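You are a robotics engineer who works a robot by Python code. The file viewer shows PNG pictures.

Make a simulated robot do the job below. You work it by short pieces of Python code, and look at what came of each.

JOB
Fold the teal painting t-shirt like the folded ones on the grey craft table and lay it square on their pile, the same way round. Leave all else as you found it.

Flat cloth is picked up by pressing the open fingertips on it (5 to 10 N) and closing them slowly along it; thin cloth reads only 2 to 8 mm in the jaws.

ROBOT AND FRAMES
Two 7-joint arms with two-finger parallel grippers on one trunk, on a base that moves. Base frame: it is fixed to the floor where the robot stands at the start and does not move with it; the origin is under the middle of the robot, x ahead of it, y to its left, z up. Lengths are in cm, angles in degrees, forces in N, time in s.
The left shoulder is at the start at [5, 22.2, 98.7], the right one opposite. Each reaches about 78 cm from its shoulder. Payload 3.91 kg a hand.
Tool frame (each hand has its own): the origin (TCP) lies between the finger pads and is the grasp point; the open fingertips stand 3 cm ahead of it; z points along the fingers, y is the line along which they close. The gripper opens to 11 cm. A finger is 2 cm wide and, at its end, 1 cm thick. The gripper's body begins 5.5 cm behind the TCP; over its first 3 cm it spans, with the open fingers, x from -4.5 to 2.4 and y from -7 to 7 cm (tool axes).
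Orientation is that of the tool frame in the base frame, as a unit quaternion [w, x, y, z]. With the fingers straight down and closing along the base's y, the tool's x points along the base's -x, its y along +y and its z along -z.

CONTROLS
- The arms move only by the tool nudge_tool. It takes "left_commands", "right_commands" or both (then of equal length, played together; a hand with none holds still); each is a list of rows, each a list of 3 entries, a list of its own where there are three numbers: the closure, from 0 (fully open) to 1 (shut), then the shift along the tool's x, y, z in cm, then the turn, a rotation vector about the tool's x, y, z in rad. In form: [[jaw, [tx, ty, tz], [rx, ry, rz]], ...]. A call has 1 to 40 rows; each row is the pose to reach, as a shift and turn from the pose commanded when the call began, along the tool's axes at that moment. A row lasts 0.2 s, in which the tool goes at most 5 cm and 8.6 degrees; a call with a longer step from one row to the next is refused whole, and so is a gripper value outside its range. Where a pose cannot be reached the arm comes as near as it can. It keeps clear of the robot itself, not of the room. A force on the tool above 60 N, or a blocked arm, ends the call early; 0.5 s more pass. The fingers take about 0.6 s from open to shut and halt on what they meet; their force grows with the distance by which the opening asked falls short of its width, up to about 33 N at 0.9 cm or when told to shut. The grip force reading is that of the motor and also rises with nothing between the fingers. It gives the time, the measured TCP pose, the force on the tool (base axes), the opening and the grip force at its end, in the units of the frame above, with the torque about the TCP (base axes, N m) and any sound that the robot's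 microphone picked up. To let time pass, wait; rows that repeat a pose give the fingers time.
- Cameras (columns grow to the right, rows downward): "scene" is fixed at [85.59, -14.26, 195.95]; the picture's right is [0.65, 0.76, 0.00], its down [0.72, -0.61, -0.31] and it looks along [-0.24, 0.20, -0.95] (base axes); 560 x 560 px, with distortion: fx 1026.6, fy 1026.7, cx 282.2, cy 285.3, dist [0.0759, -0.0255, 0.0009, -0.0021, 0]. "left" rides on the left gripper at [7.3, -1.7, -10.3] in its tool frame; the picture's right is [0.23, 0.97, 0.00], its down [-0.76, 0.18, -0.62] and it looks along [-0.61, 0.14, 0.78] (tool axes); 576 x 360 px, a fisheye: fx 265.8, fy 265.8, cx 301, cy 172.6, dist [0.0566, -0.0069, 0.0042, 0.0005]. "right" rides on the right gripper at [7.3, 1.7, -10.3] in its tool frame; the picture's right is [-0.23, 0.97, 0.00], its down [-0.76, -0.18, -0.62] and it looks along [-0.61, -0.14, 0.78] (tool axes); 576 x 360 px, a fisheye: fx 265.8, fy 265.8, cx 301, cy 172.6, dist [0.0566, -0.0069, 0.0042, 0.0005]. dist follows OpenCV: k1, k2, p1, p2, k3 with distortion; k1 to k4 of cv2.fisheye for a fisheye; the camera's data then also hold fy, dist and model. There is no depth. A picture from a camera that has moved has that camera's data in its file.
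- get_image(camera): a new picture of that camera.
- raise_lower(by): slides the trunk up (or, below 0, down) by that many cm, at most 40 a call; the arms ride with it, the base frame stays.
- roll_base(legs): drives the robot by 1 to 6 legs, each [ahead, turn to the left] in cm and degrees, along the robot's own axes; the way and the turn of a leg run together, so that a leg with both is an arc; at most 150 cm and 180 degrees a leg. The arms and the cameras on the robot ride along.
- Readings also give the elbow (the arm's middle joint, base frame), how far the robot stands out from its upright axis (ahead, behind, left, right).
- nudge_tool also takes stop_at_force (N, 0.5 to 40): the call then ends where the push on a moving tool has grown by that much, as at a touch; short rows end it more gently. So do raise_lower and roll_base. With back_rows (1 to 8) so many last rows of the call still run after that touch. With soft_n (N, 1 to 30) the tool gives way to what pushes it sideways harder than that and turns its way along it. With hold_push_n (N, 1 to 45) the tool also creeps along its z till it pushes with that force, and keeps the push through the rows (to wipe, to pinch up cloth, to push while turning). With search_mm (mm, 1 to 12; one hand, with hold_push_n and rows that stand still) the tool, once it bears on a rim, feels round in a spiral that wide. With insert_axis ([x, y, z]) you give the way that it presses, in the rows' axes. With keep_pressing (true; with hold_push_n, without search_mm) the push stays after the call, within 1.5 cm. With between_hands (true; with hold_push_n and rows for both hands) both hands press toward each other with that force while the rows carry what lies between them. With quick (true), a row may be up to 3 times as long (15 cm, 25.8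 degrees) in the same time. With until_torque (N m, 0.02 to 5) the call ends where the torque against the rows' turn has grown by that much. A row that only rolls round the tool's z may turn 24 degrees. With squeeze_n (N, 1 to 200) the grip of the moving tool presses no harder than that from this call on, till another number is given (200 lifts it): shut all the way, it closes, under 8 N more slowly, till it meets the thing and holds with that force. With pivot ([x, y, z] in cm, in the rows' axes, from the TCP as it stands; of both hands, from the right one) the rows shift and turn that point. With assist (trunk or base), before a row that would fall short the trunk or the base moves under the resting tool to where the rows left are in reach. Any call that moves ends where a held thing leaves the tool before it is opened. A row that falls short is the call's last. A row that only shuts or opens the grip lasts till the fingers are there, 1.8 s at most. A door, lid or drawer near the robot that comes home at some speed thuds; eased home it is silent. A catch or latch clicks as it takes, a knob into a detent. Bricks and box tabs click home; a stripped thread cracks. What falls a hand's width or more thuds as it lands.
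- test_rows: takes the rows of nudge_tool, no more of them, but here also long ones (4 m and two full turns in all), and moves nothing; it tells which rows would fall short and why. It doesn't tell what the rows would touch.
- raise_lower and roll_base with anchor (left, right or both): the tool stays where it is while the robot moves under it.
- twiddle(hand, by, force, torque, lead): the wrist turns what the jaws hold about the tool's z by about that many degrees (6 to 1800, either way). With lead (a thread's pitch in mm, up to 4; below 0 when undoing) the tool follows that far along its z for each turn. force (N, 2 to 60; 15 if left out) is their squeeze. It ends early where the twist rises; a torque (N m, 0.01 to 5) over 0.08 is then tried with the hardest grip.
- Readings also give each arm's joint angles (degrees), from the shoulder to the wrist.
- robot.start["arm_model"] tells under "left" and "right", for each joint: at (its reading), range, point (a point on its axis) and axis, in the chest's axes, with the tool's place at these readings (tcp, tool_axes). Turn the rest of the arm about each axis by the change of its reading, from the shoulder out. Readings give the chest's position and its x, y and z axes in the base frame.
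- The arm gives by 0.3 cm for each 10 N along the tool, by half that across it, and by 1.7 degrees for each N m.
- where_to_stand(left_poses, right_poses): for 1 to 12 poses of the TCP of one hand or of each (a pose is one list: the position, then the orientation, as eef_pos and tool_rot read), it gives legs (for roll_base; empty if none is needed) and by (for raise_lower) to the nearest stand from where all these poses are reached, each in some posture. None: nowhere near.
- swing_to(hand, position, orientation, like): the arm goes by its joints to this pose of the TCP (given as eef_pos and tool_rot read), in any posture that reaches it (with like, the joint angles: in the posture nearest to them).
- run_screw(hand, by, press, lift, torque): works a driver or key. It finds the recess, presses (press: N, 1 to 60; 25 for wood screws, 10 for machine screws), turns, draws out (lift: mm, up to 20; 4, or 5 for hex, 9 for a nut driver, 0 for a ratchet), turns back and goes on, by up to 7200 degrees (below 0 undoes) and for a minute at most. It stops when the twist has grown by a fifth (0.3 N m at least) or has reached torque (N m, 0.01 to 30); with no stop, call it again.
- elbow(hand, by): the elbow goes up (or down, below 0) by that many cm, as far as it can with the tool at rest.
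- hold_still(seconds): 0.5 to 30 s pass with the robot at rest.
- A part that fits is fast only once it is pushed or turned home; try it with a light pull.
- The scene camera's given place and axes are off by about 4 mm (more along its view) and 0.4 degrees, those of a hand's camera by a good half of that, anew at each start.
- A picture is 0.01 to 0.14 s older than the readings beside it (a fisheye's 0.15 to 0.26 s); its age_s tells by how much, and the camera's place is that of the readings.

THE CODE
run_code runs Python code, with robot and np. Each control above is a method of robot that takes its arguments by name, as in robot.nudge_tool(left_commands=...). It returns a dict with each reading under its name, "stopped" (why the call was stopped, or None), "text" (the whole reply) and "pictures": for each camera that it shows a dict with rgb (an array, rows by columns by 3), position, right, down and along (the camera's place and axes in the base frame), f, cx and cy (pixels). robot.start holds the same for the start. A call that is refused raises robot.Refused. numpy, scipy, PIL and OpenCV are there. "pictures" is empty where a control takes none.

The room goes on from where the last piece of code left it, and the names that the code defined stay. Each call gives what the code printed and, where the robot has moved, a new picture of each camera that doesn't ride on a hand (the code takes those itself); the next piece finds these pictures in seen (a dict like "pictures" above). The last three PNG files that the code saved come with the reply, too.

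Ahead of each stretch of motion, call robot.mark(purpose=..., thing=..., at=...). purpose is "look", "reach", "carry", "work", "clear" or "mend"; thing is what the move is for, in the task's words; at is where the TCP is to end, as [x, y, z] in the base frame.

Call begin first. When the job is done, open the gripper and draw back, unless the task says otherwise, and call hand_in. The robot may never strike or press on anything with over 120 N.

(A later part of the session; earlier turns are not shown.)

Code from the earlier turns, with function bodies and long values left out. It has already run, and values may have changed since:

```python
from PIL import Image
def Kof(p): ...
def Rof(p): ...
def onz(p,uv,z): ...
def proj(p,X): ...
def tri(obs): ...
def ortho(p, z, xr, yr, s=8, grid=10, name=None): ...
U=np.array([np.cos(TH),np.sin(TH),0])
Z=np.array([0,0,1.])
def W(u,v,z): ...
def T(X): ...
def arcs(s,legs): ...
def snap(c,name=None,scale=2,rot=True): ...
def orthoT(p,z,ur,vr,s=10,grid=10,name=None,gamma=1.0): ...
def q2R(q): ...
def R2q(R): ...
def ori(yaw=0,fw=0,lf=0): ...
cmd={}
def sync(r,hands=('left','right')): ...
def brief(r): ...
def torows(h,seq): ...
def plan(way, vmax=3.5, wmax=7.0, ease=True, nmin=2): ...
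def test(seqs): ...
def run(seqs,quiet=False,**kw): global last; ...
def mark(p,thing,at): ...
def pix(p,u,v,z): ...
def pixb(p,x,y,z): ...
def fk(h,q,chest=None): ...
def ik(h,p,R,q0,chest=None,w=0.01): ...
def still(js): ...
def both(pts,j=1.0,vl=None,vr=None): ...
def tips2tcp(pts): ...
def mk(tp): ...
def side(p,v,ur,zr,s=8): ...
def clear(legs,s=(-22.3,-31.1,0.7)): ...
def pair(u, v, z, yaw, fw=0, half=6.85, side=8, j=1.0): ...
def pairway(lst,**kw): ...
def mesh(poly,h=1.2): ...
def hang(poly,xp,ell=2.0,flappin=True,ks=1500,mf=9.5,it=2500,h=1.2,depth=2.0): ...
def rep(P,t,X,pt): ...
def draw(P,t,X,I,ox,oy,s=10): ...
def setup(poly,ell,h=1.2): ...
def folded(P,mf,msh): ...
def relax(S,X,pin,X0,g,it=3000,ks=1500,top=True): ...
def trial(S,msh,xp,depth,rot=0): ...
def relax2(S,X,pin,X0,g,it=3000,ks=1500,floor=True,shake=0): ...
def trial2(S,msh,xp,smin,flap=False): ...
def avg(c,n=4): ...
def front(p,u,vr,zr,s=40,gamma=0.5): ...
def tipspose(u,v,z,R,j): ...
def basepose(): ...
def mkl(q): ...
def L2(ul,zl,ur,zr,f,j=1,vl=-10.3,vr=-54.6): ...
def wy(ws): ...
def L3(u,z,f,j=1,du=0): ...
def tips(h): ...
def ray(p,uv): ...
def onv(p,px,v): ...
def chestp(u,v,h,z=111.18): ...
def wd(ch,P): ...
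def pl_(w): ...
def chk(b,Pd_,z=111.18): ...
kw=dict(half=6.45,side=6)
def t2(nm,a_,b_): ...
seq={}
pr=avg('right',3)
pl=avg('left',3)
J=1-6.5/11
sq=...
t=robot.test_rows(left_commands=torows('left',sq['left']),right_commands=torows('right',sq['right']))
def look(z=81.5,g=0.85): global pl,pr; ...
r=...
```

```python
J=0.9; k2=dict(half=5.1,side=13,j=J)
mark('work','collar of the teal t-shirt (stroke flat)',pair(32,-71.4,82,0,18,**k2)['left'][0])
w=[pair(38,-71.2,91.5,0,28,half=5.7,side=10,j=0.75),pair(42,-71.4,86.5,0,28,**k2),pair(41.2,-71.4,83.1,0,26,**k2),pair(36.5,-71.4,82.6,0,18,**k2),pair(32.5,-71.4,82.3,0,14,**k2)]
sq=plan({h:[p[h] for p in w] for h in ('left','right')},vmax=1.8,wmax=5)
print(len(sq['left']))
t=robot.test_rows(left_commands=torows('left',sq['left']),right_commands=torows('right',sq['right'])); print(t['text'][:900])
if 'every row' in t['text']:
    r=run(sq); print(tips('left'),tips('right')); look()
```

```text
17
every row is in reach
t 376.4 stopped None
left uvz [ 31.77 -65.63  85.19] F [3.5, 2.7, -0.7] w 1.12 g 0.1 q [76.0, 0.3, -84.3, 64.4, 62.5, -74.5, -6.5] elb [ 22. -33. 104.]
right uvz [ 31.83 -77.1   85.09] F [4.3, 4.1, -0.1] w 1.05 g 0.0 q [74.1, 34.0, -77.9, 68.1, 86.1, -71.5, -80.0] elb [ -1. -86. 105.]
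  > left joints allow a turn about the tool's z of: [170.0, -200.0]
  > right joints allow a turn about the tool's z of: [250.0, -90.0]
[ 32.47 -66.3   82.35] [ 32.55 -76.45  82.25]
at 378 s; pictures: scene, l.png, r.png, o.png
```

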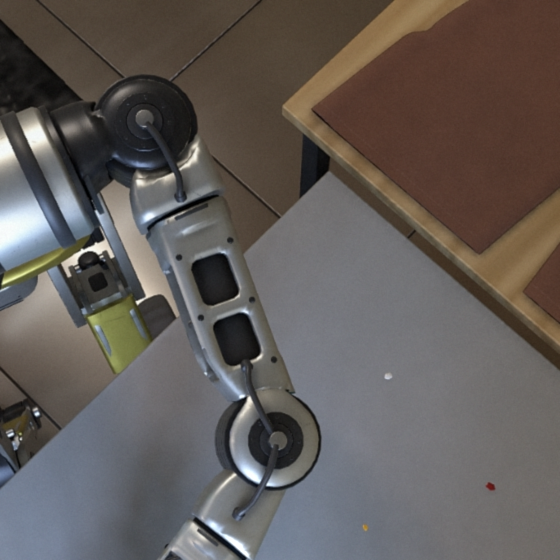

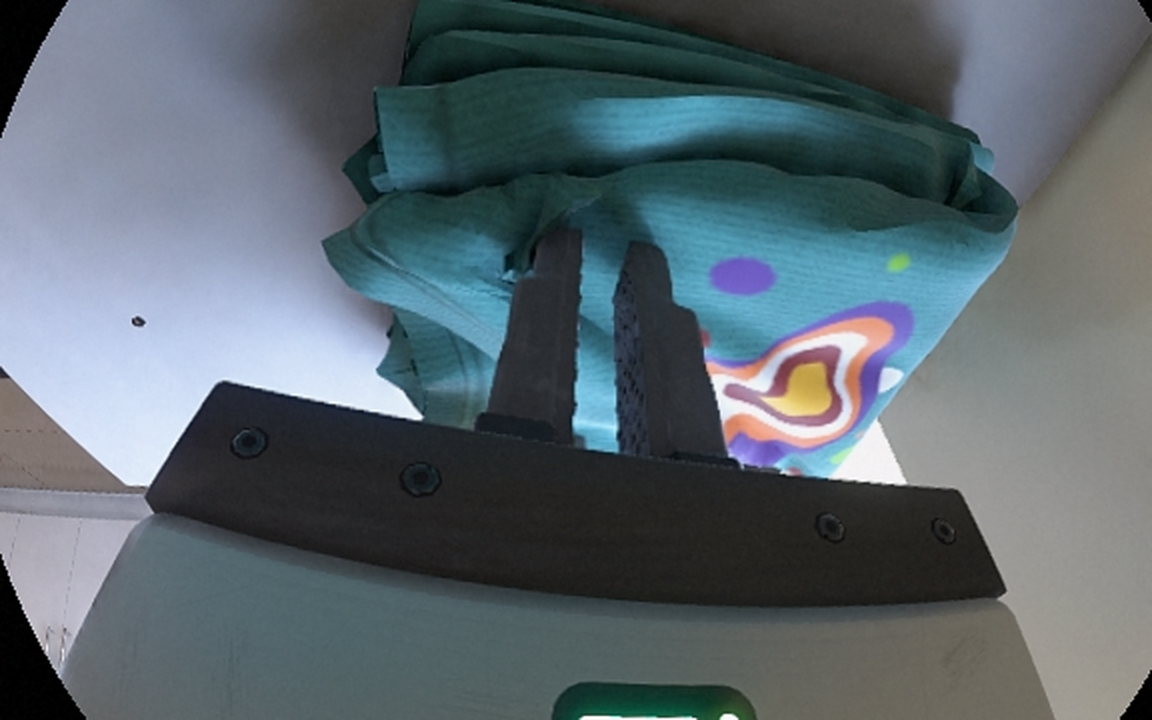

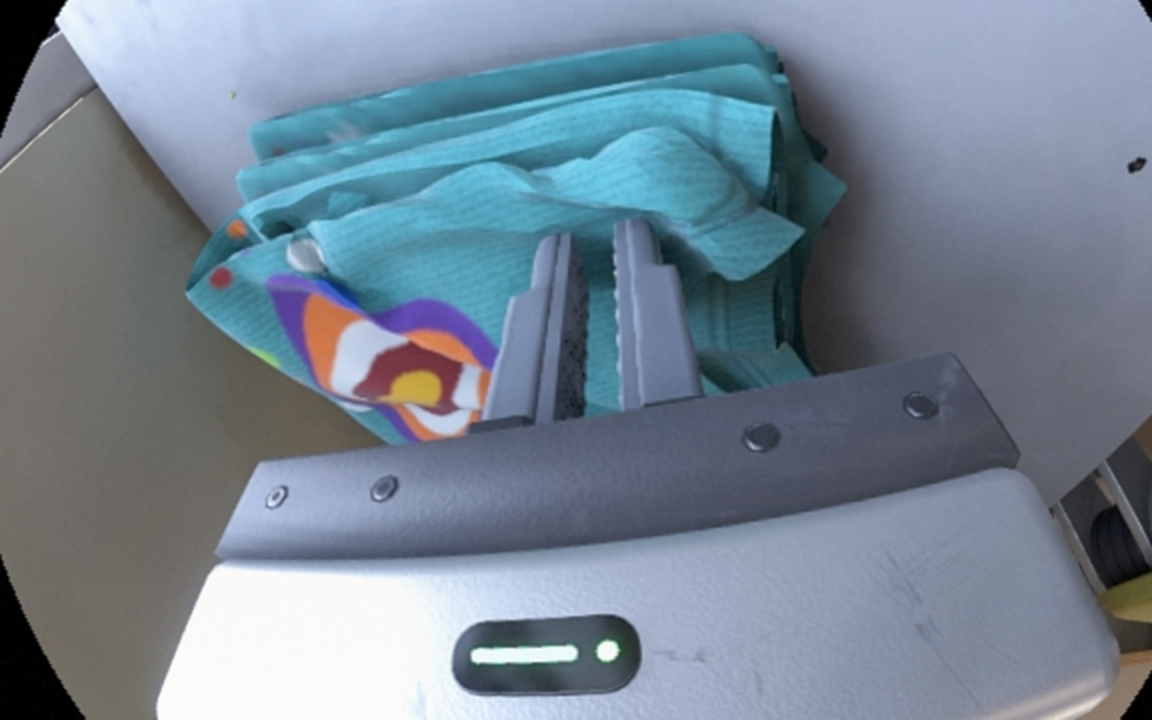

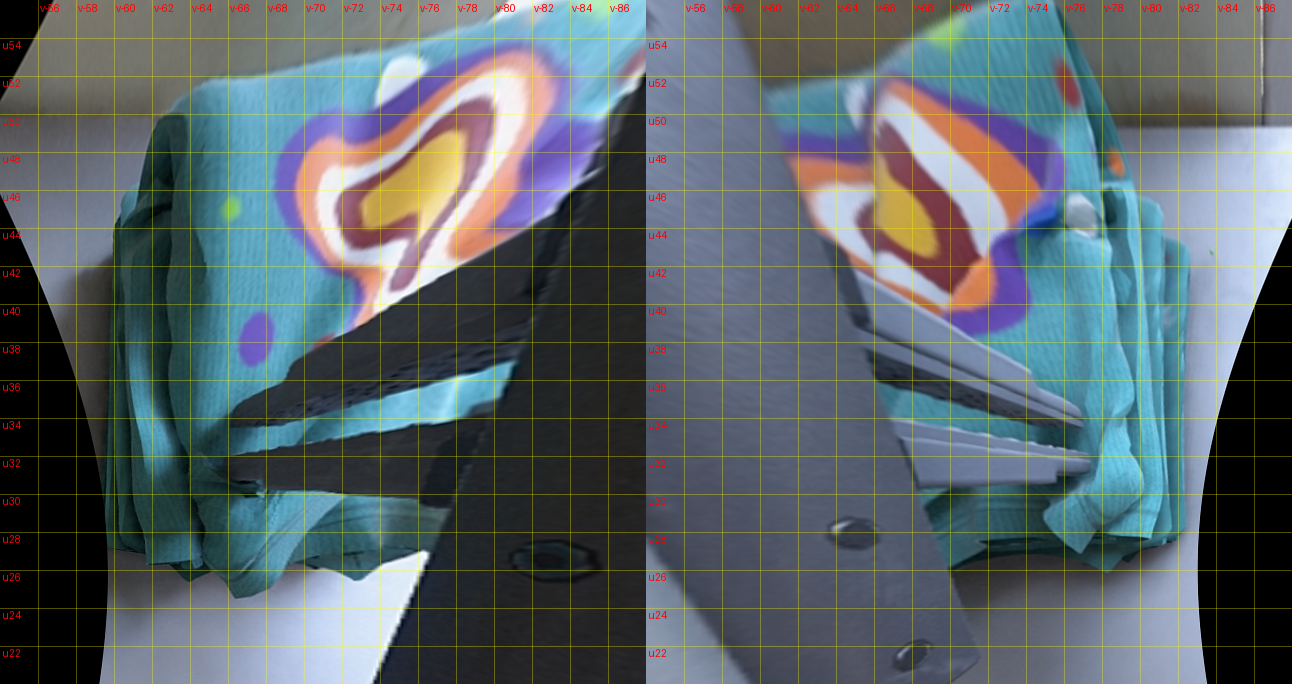

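```python
mark('clear','folded teal t-shirt',pair(33,-70.7,95,0,26,**kw)['left'][0])
w=[pair(32.3,-71.4,85,0,15,**k2),pair(33,-70.9,95,0,24,half=6.6,side=6,j=0.3)]
sq=plan({h:[p[h] for p in w] for h in ('left','right')},vmax=2.4,wmax=5)
r=run(sq); look(82)
```

```text
t 380.1 stopped None
left uvz [ 31.81 -63.96  97.8 ] F [0.8, 1.6, 0.2] w 7.67 g 0.1 q [90.3, 0.1, -82.6, 71.6, 64.4, -90.9, -1.7] elb [ 23. -33. 112.]
right uvz [ 31.79 -77.71  97.77] F [1.4, 0.8, -2.7] w 7.68 g 0.0 q [84.5, 39.8, -73.9, 82.1, 80.7, -77.6, -70.0] elb [ -3. -88. 109.]
  > left joints allow a turn about the tool's z of: [170.0, -200.0]
  > right joints allow a turn about the tool's z of: [240.0, -100.0]
at 380 s; pictures: scene, l.png, r.png, o.png
```

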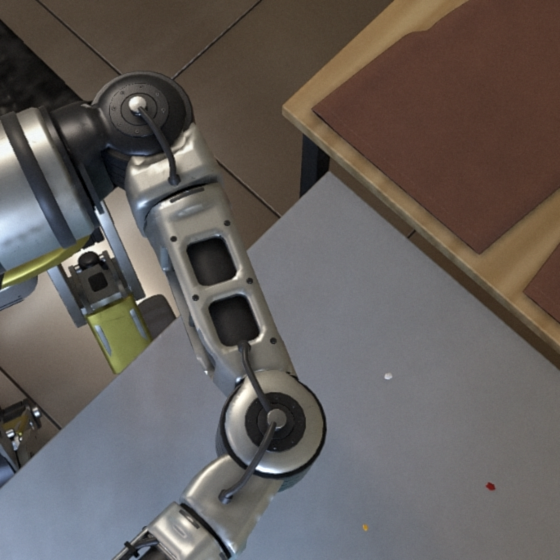

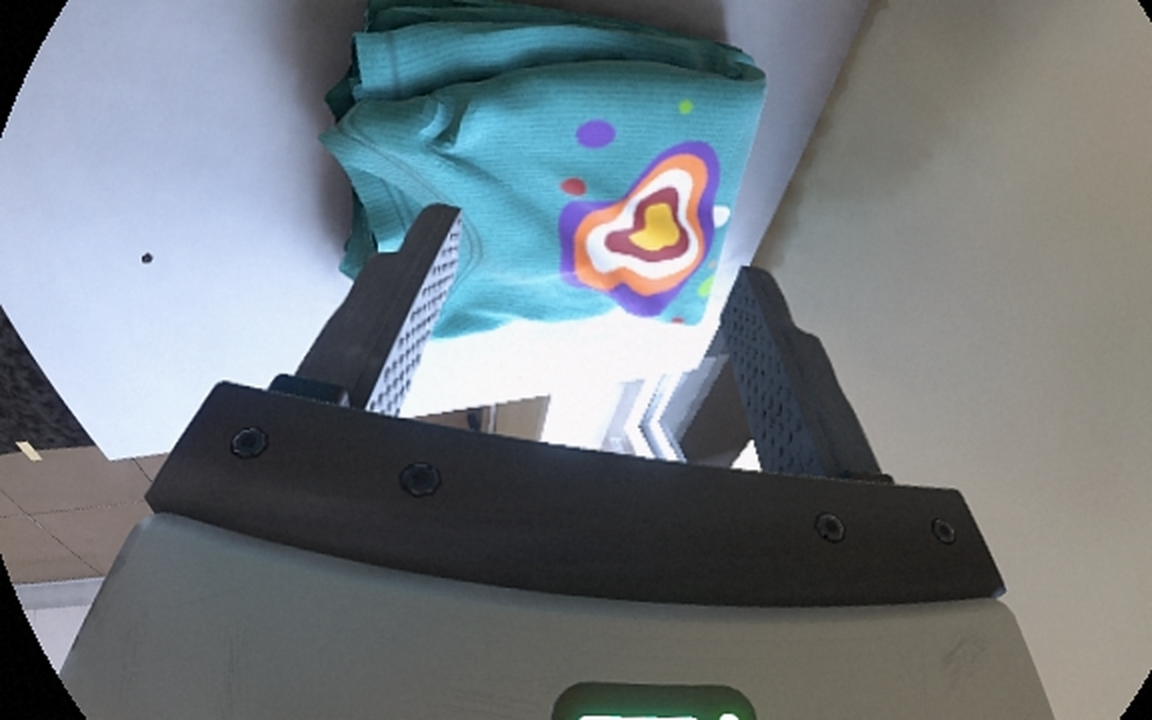

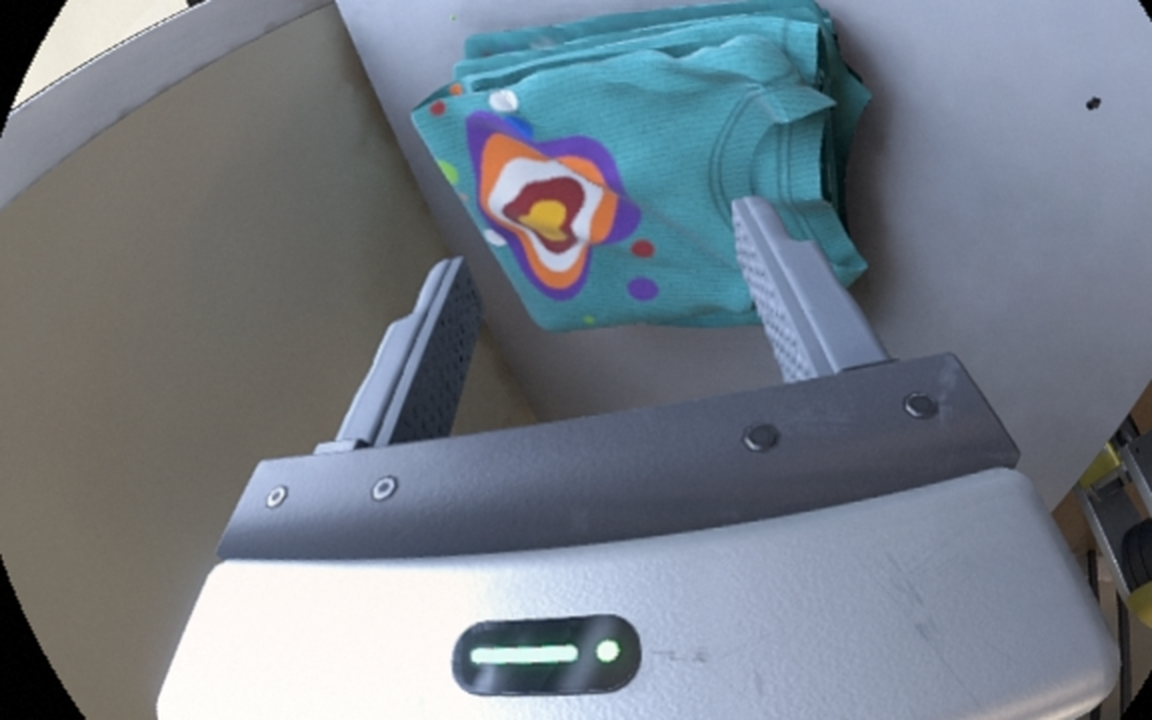

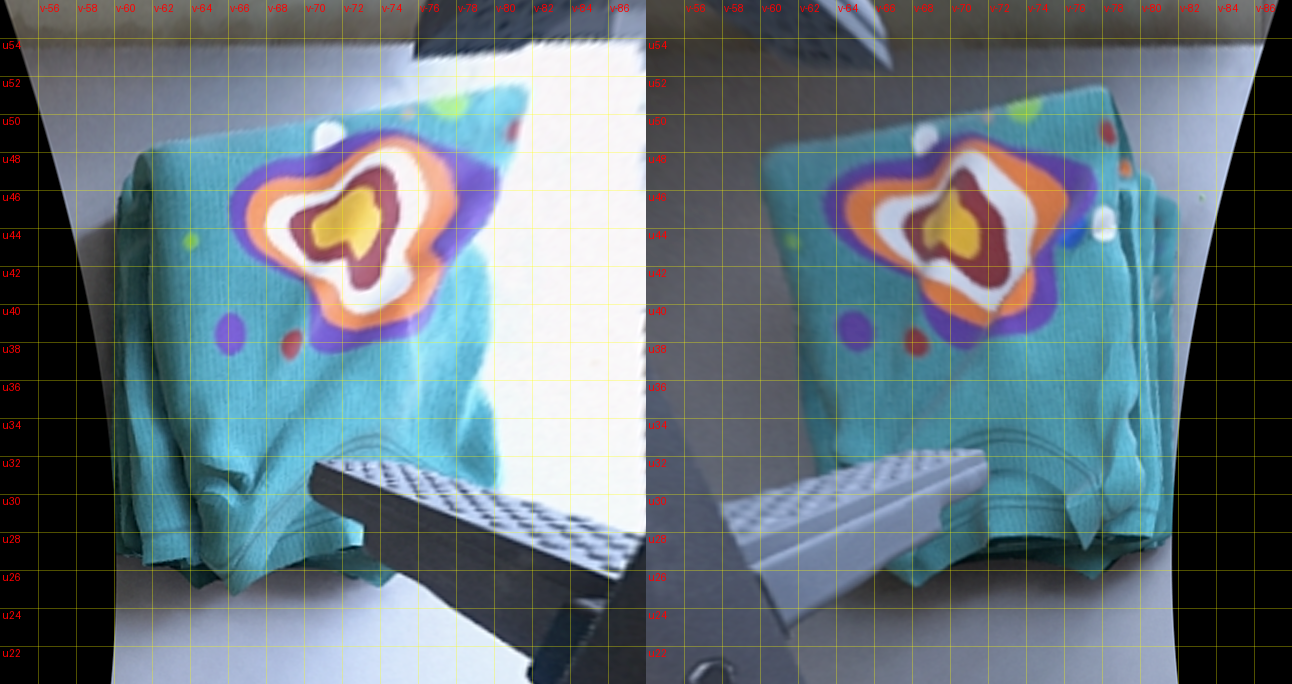

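```python
t2('purple',(595,133),(643,289)); t2('red',(573,187),(642,248)); t2('green',(686,107),(589,320)); t2('yellow',(657,228),(545,220)); t2('white',(720,214),(495,238)); t2('red2',(678,320),(437,107))
t2('fold left corner',(765,73),(545,330)); t2('fold right corner',(698,324),(412,112)); t2('left collar tip',(319,138),(867,267))
print('right tip',[T(onz(pr,[(836/2,102/2)],z)).round(1).tolist() for z in (81.5,82.5,83.5)])
print('pile tips',T(onz(pl,[(324/2,97/2)],79)).round(1),T(onz(pr,[(872/2,97/2)],79)).round(1))
print('hem L',T(onz(pl,[(354/2,34/2)],81)).round(1),'hem R',T(onz(pr,[(815/2,22/2)],81)).round(1))
Image.fromarray((255*(pl['rgb']/255.)**1.1).astype(np.uint8)).crop((150,0,400,180)).resize((1500,1080),Image.LANCZOS).save('l.png')
Image.fromarray((255*(pr['rgb']/255.)**0.95).astype(np.uint8)).crop((195,0,445,180)).resize((1500,1080),Image.LANCZOS).save('r.png')
```

```text
purple [ 38.  -65.7  82.8] [0.04, 0.04]
red [ 37.5 -68.9  82.9] [0.03, 0.03]
green [ 42.1 -63.4  83.8] [0.06, 0.06]
yellow [ 43.  -71.1  83.6] [0.08, 0.08]
white [ 47.  -69.9  83.9] [0.09, 0.09]
red2 [ 47.3 -78.9  83.9] [0.09, 0.09]
fold left corner [ 46.8 -61.   83. ] [0.14, 0.14]
fold right corner [ 48.8 -79.   84.4] [0.12, 0.12]
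left collar tip [ 24.8 -67.   80.6] [0.19, 0.19]
right tip [[[27.1, -76.9, 81.5]], [[27.0, -77.3, 82.5]], [[27.0, -77.7, 83.5]]]
pile tips [[ 24.9 -65.5  79. ]] [[ 25.4 -76.3  79. ]]
hem L [[ 26.3 -61.8  81. ]] hem R [[ 27.9 -80.5  81. ]]
at 380 s; pictures: l.png, r.png
```

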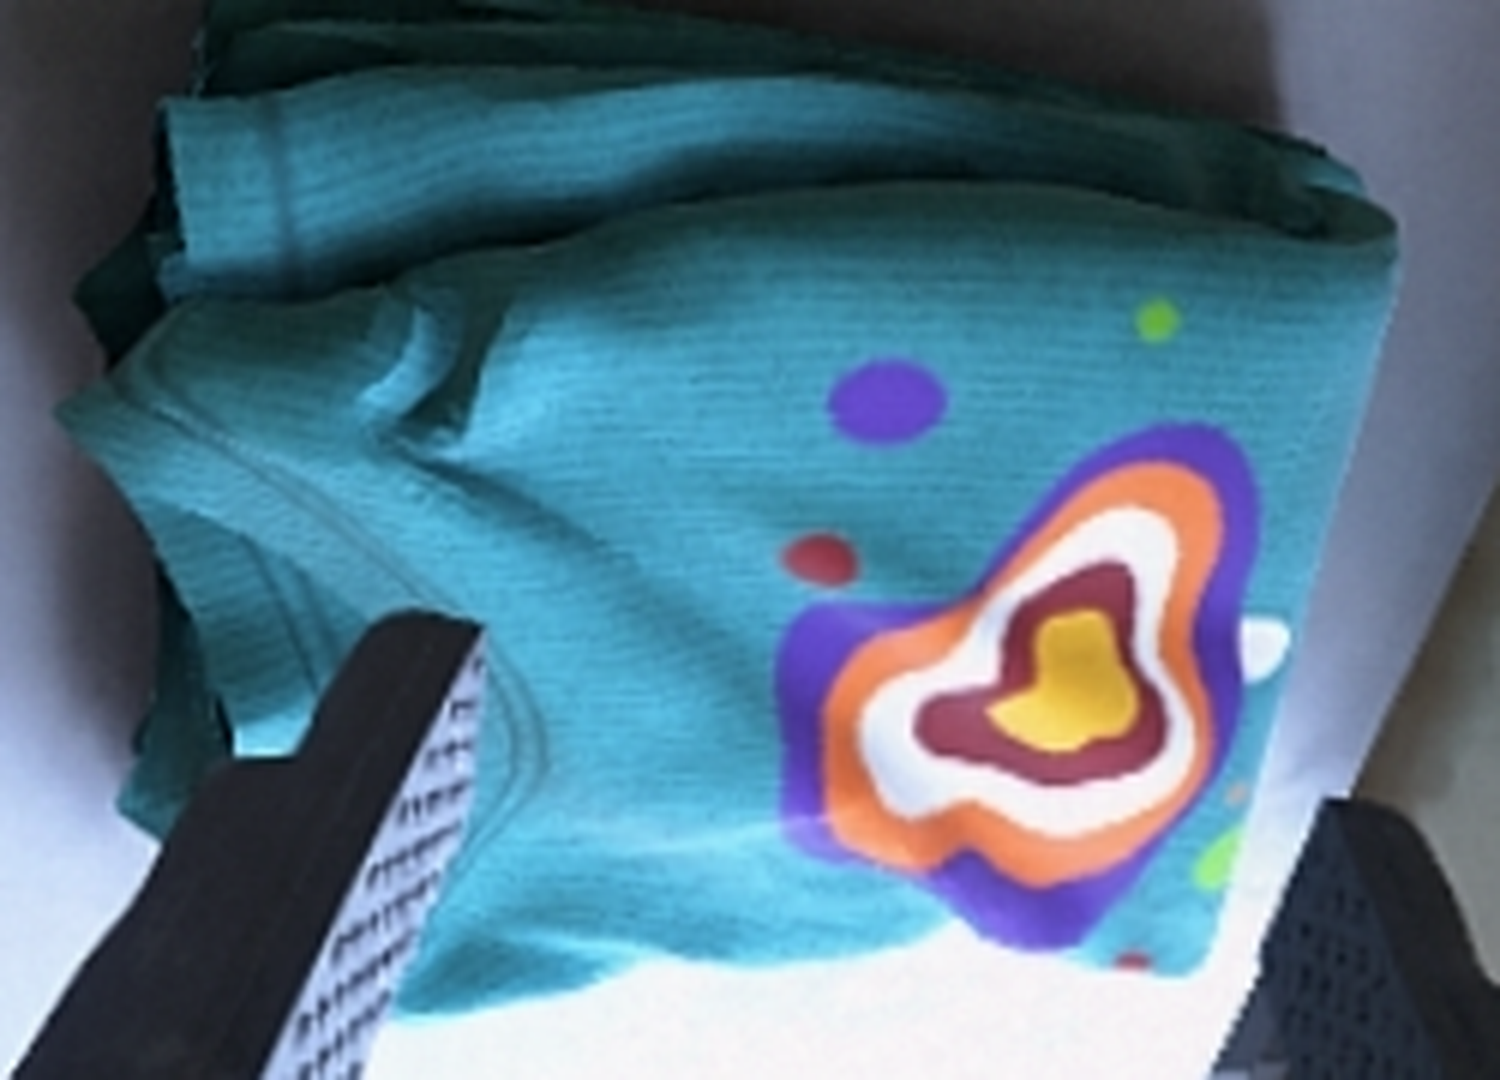

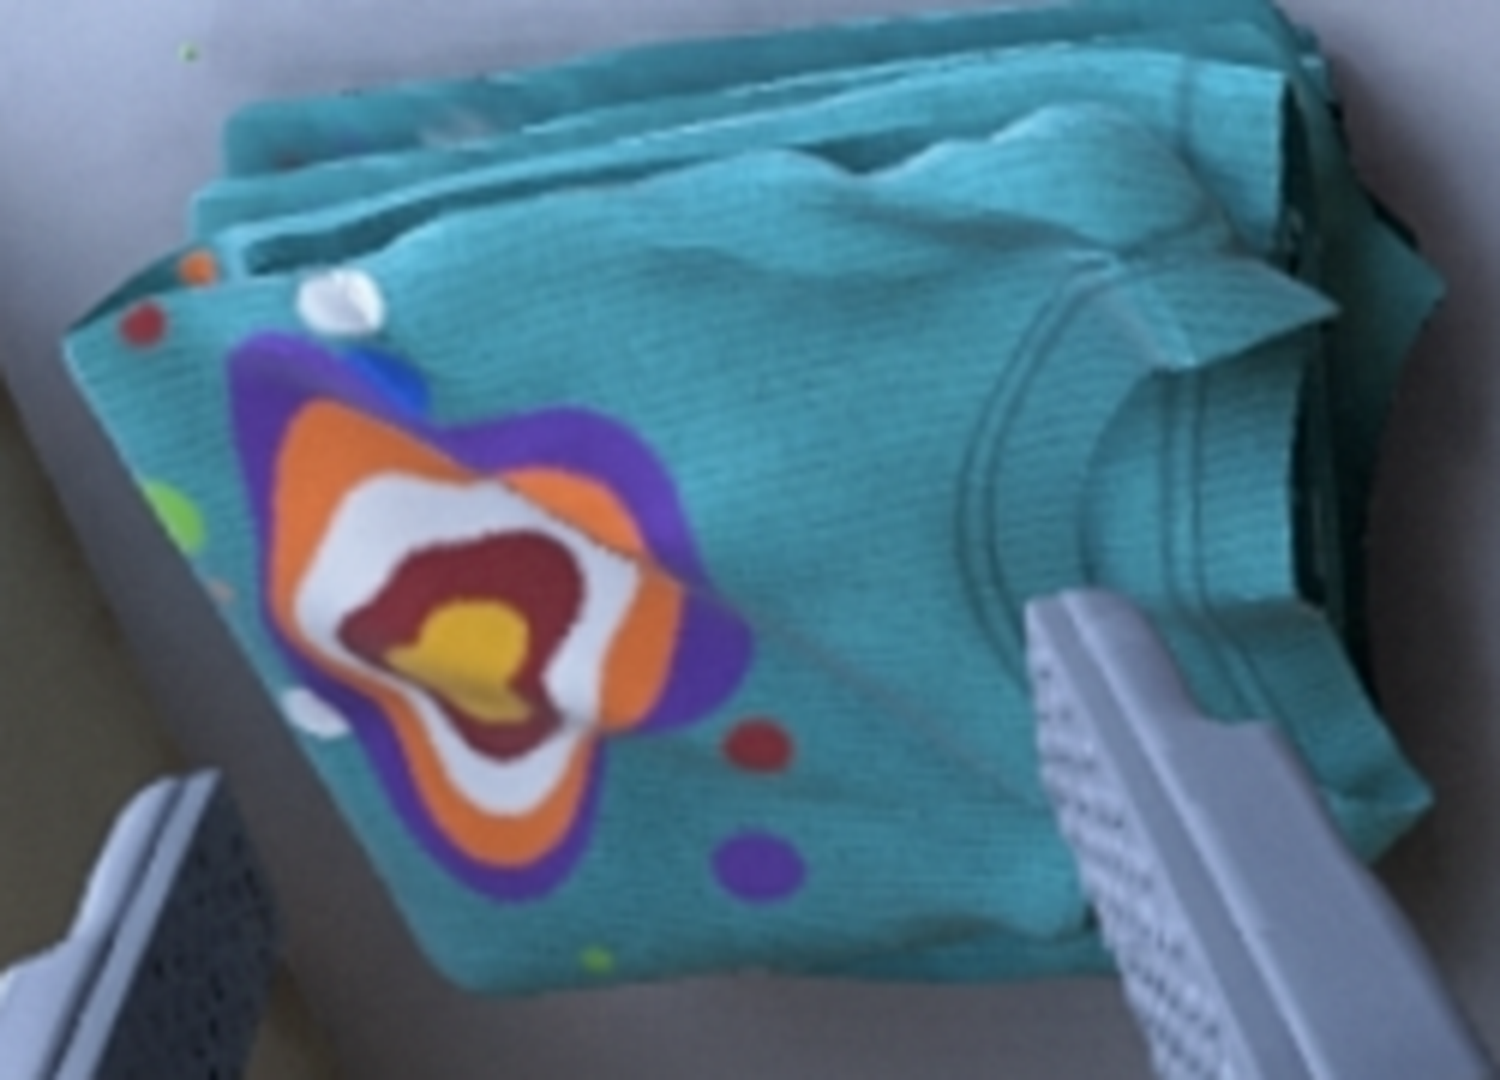

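```python
RLp=pair(0,0,0,0,46,side=6)['left'][1]; RRp=pair(0,0,0,0,46,side=6)['right'][1]
mark('work','fold of the teal t-shirt (pat flat and square)',tipspose(47.2,-63.4,81.9,RLp,1)[0])
way={'left':[tipspose(43.0,-63.6,88,RLp,1),tipspose(44.3,-63.4,84.4,RLp,1),tipspose(46.2,-63.4,83.0,RLp,1),tipspose(47.2,-63.4,82.2,RLp,1)],
     'right':[tipspose(46.5,-77.3,89.5,RRp,1),tipspose(48.2,-77.4,85.2,RRp,1),tipspose(47.8,-77.5,83.3,RRp,1),tipspose(47.5,-77.6,82.2,RRp,1)]}
sq=plan(way,vmax=2.0,wmax=5)
ex={h:[(way[h][-1][0]-Z*d,way[h][-1][1],1) for d in (0.3,0.6,0.9,1.2)] for h in way}
t=robot.test_rows(left_commands=torows('left',sq['left']+ex['left']),right_commands=torows('right',sq['right']+ex['right'])); print(t['text'][:900])
if 'every row' in t['text']:
    r=run(sq); print(tips('left'),tips('right')); look(82)
```

```text
every row is in reach
t 383.4 stopped None
left uvz [ 44.96 -63.08  84.33] F [-1.6, 2.2, 1.7] w 0.0 g 22.6 q [78.3, -4.2, -99.7, 47.1, 40.0, -61.4, -1.9] elb [ 21. -35. 105.]
right uvz [ 45.33 -77.89  84.33] F [-1.3, 4.4, -2.7] w 0.0 g 25.5 q [69.3, 19.3, -72.4, 45.0, 73.3, -37.4, -90.9] elb [  3. -80. 102.]
  > left joints allow a turn about the tool's z of: [180.0, -210.0]
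  > right joints allow a turn about the tool's z of: [310.0, -80.0]
[ 47.09 -63.39  82.24] [ 47.47 -77.59  82.25]
at 385 s; pictures: scene, l.png, r.png, o.png
```

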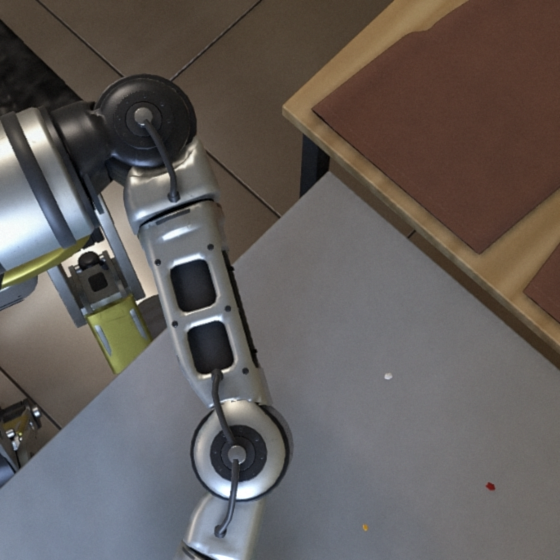

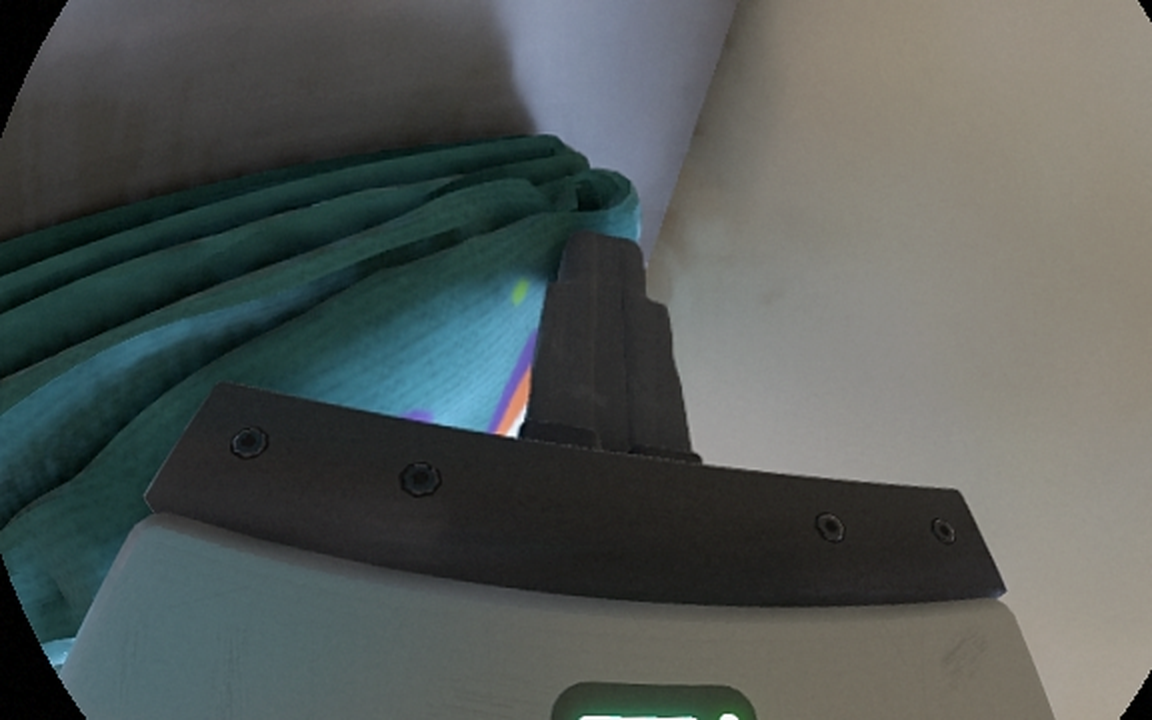

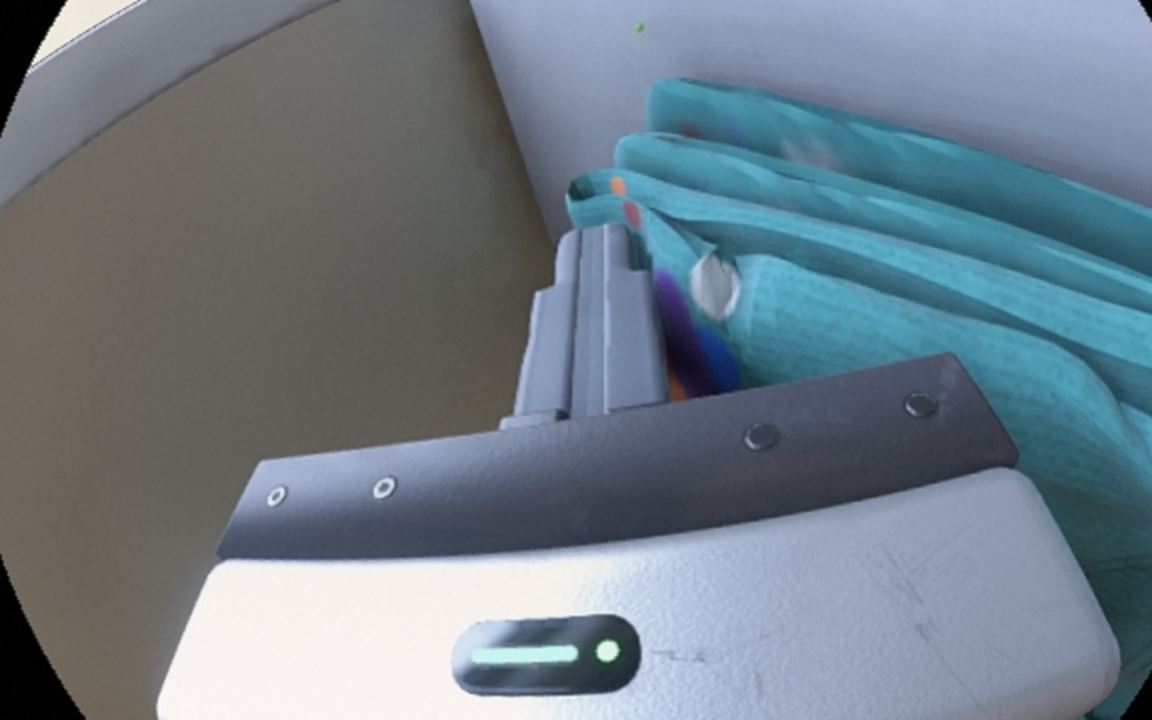

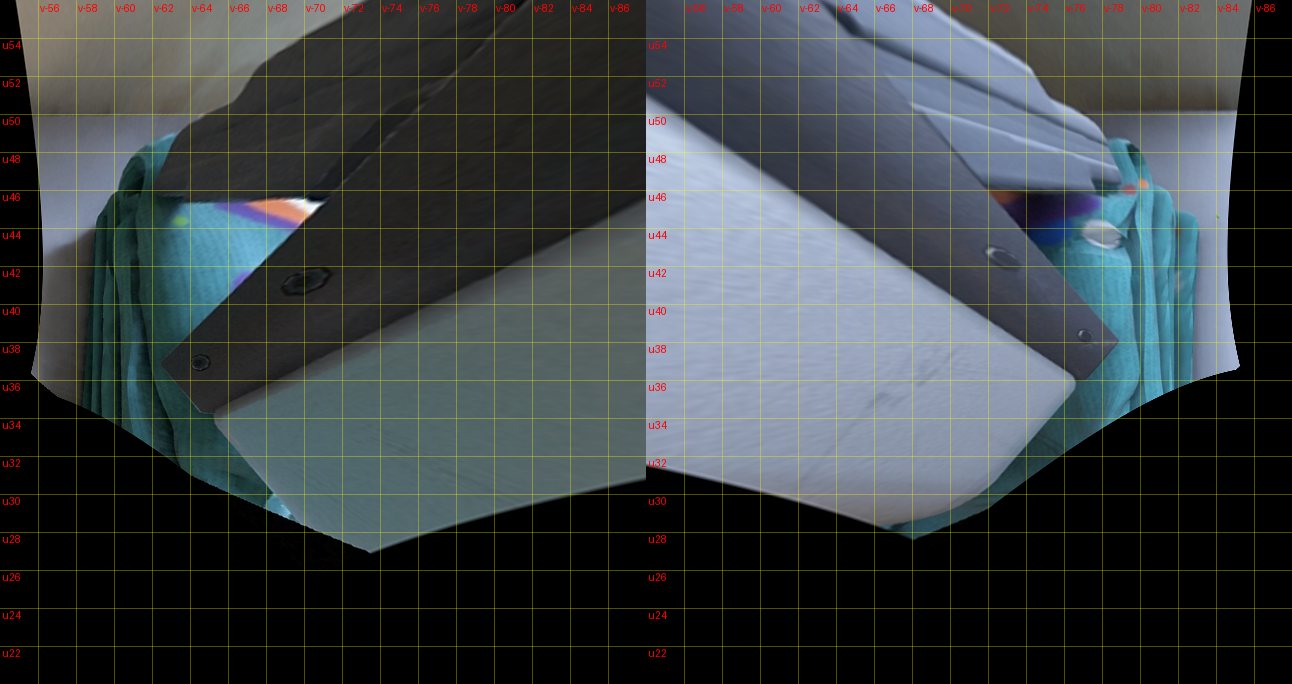

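```python
seq={h:[(cmd[h][0]-Z*d,cmd[h][1],1) for d in (0.25,0.5,0.75,0.95,0.95,0.95)] for h in ('left','right')}
r=run(seq,stop_at_force=9); print(tips('left'),tips('right'))
mark('clear','folded teal t-shirt',pair(35,-70.7,97,0,24,**kw)['left'][0])
sync(r)
P=pair(35,-70.8,97,0,22,half=6.8,side=6,j=0.0)
way={h:[(cmd[h][0]+Z*3.5,cmd[h][1],1),(cmd[h][0]+Z*8-U*2,cmd[h][1],0.8),P[h]] for h in ('left','right')}
sq=plan(way,vmax=2.4,wmax=5)
t=robot.test_rows(left_commands=torows('left',sq['left']),right_commands=torows('right',sq['right'])); print(t['text'][:900])
if 'every row' in t['text']:
    r=run(sq); look(82)
```

```text
t 389.2 stopped stopped in row 6 (left hand): the force on the tool changed by as much as was asked; the commanded pose now lies on the row's line, as far along as the tool got
left uvz [ 44.97 -63.16  84.03] F [-0.6, 1.5, 5.2] w 0.0 g 22.7 q [77.7, -4.5, -99.8, 46.7, 38.9, -60.8, -1.1] elb [ 21. -35. 104.]
right uvz [ 45.32 -77.89  83.61] F [0.3, 3.3, 1.0] w 0.0 g 25.7 q [68.6, 18.7, -72.1, 43.7, 73.7, -36.7, -92.2] elb [  3. -80. 101.]
  > left joints allow a turn about the tool's z of: [180.0, -210.0]
  > right joints allow a turn about the tool's z of: [280.0, -80.0]
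  > stopped in row 6 (left hand): the force on the tool changed by as much as was asked; the commanded pose now lies on the row's line, as far along as the tool got
[ 47.12 -63.48  81.96] [ 47.46 -77.58  81.53]
every row is in reach
t 392.3 stopped None
left uvz [ 33.98 -63.69  99.6 ] F [2.3, 2.5, 0.2] w 11.0 g 0.0 q [92.4, -0.2, -81.3, 65.4, 67.5, -90.5, -7.8] elb [ 23. -34. 113.]
right uvz [ 33.91 -77.95  99.68] F [1.9, 1.9, -2.3] w 11.0 g 0.1 q [86.6, 34.3, -72.0, 72.8, 81.4, -81.5, -73.6] elb [ -1. -86. 110.]
  > left joints allow a turn about the tool's z of: [160.0, -210.0]
  > right joints allow a turn about the tool's z of: [250.0, -90.0]
at 392 s; pictures: scene, l.png, r.png, o.png
```

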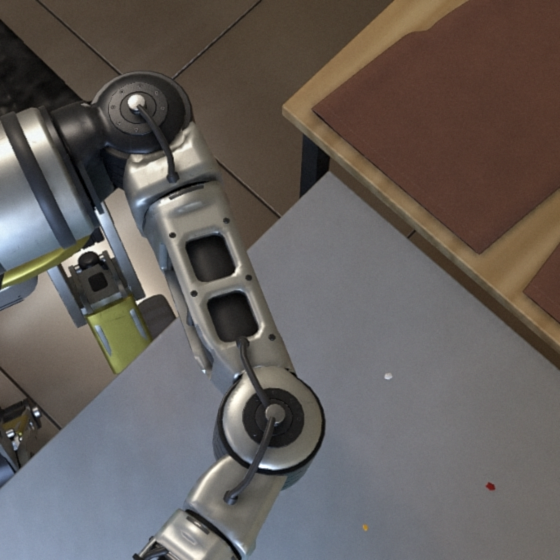

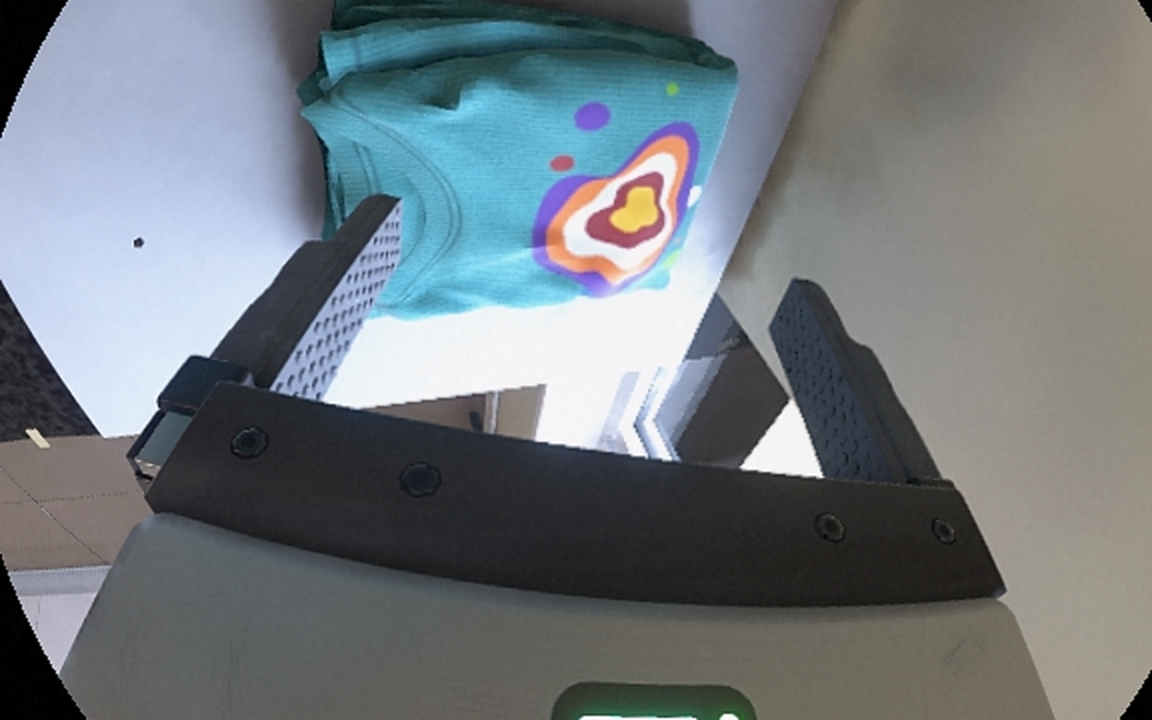

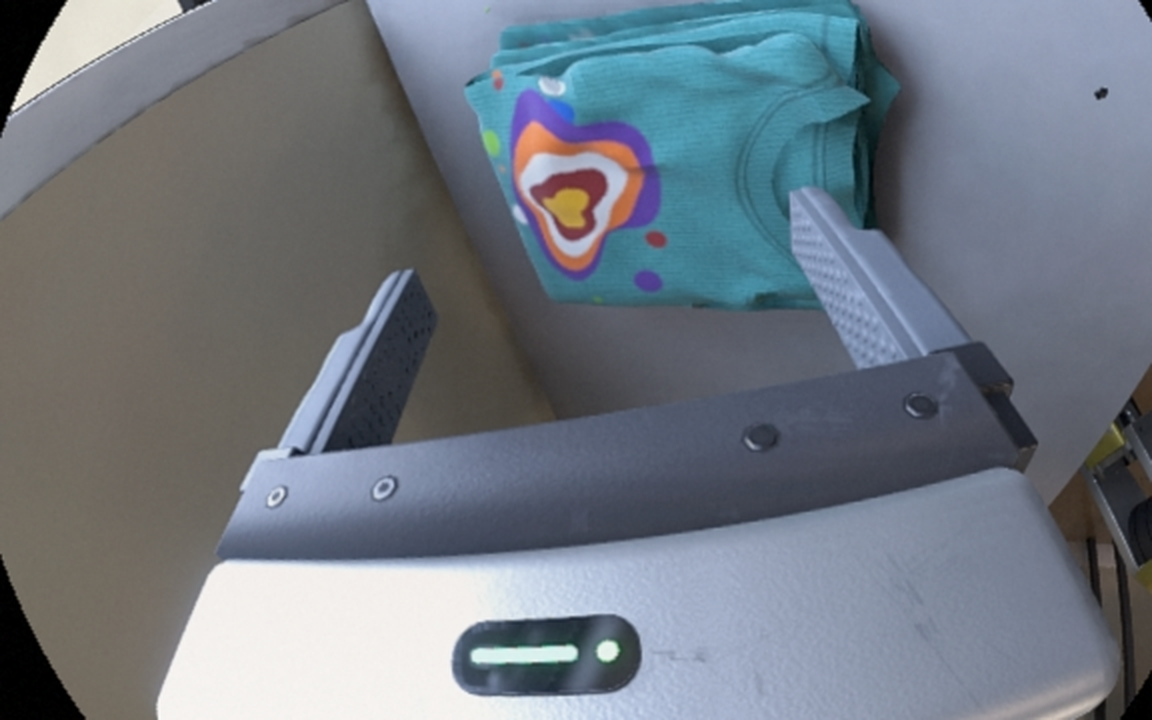

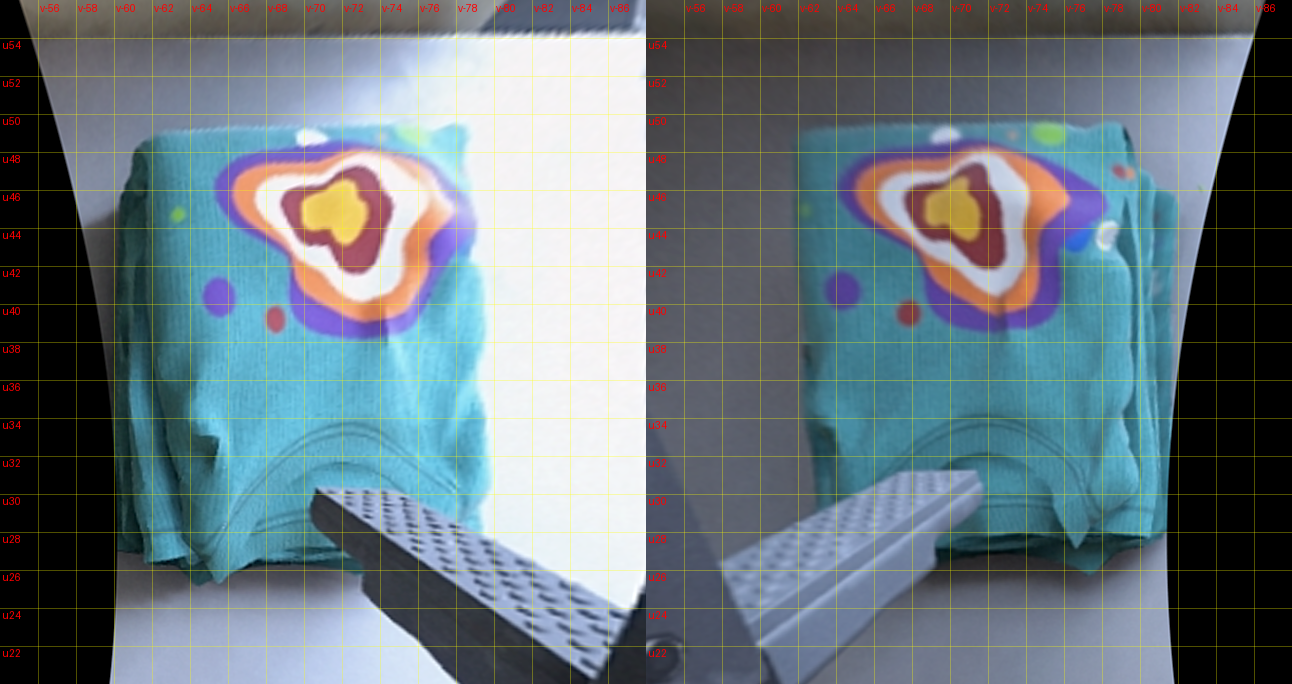

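```python
t2('purple',(592,116),(648,281)); t2('red',(562,163),(656,239)); t2('green',(672,89),(598,299)); t2('yellow',(637,210),(565,207)); t2('white',(695,193),(519,214))
t2('fold left corner',(738,66),(553,299)); t2('fold right corner',(668,286),(466,90))
print('L tip',[T(onz(pl,[(300/2,112/2)],z)).round(1).tolist() for z in (80.6,81.5)],'R tip',[T(onz(pr,[(870/2,98/2)],z)).round(1).tolist() for z in (81.5,82.5)])
print('pile tips',T(onz(pl,[(297/2,92/2)],79)).round(1),T(onz(pr,[(900/2,86/2)],79)).round(1))
print('hem L',T(onz(pl,[(321/2,31/2)],81)).round(1),'hem R',T(onz(pr,[(857/2,19/2)],81)).round(1))
Image.fromarray((255*(pl['rgb']/255.)**1.1).astype(np.uint8)).crop((140,0,390,170)).resize((1500,1020),Image.LANCZOS).save('l.png')
Image.fromarray((255*(pr['rgb']/255.)**0.95).astype(np.uint8)).crop((215,0,465,170)).resize((1500,1020),Image.LANCZOS).save('r.png')
s0=robot.start['pictures']['scene']['rgb']; s1=snap('scene')['rgb']
Image.fromarray(np.hstack([s0,s1])).save('s.png')
```

```text
purple [ 40.1 -65.1  83. ] [0.11, 0.11]
red [ 39.1 -68.2  82.6] [0.1, 0.1]
green [ 44.3 -63.1  82.9] [0.04, 0.04]
yellow [ 44.3 -70.9  83.2] [0.09, 0.09]
white [ 48.6 -70.   82.4] [0.0, 0.0]
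fold left corner [ 49.1 -61.5  81.4] [0.07, 0.07]
fold right corner [ 49.8 -78.7  81.6] [0.11, 0.11]
L tip [[[25.2, -66.1, 80.6]], [[25.3, -65.7, 81.5]]] R tip [[[27.1, -76.5, 81.5]], [[27.2, -76.9, 82.5]]]
pile tips [[ 24.9 -65.6  79. ]] [[ 25.4 -76.3  79. ]]
hem L [[ 26.4 -61.8  81. ]] hem R [[ 27.7 -80.3  81. ]]
at 392 s; pictures: l.png, r.png, s.png
```

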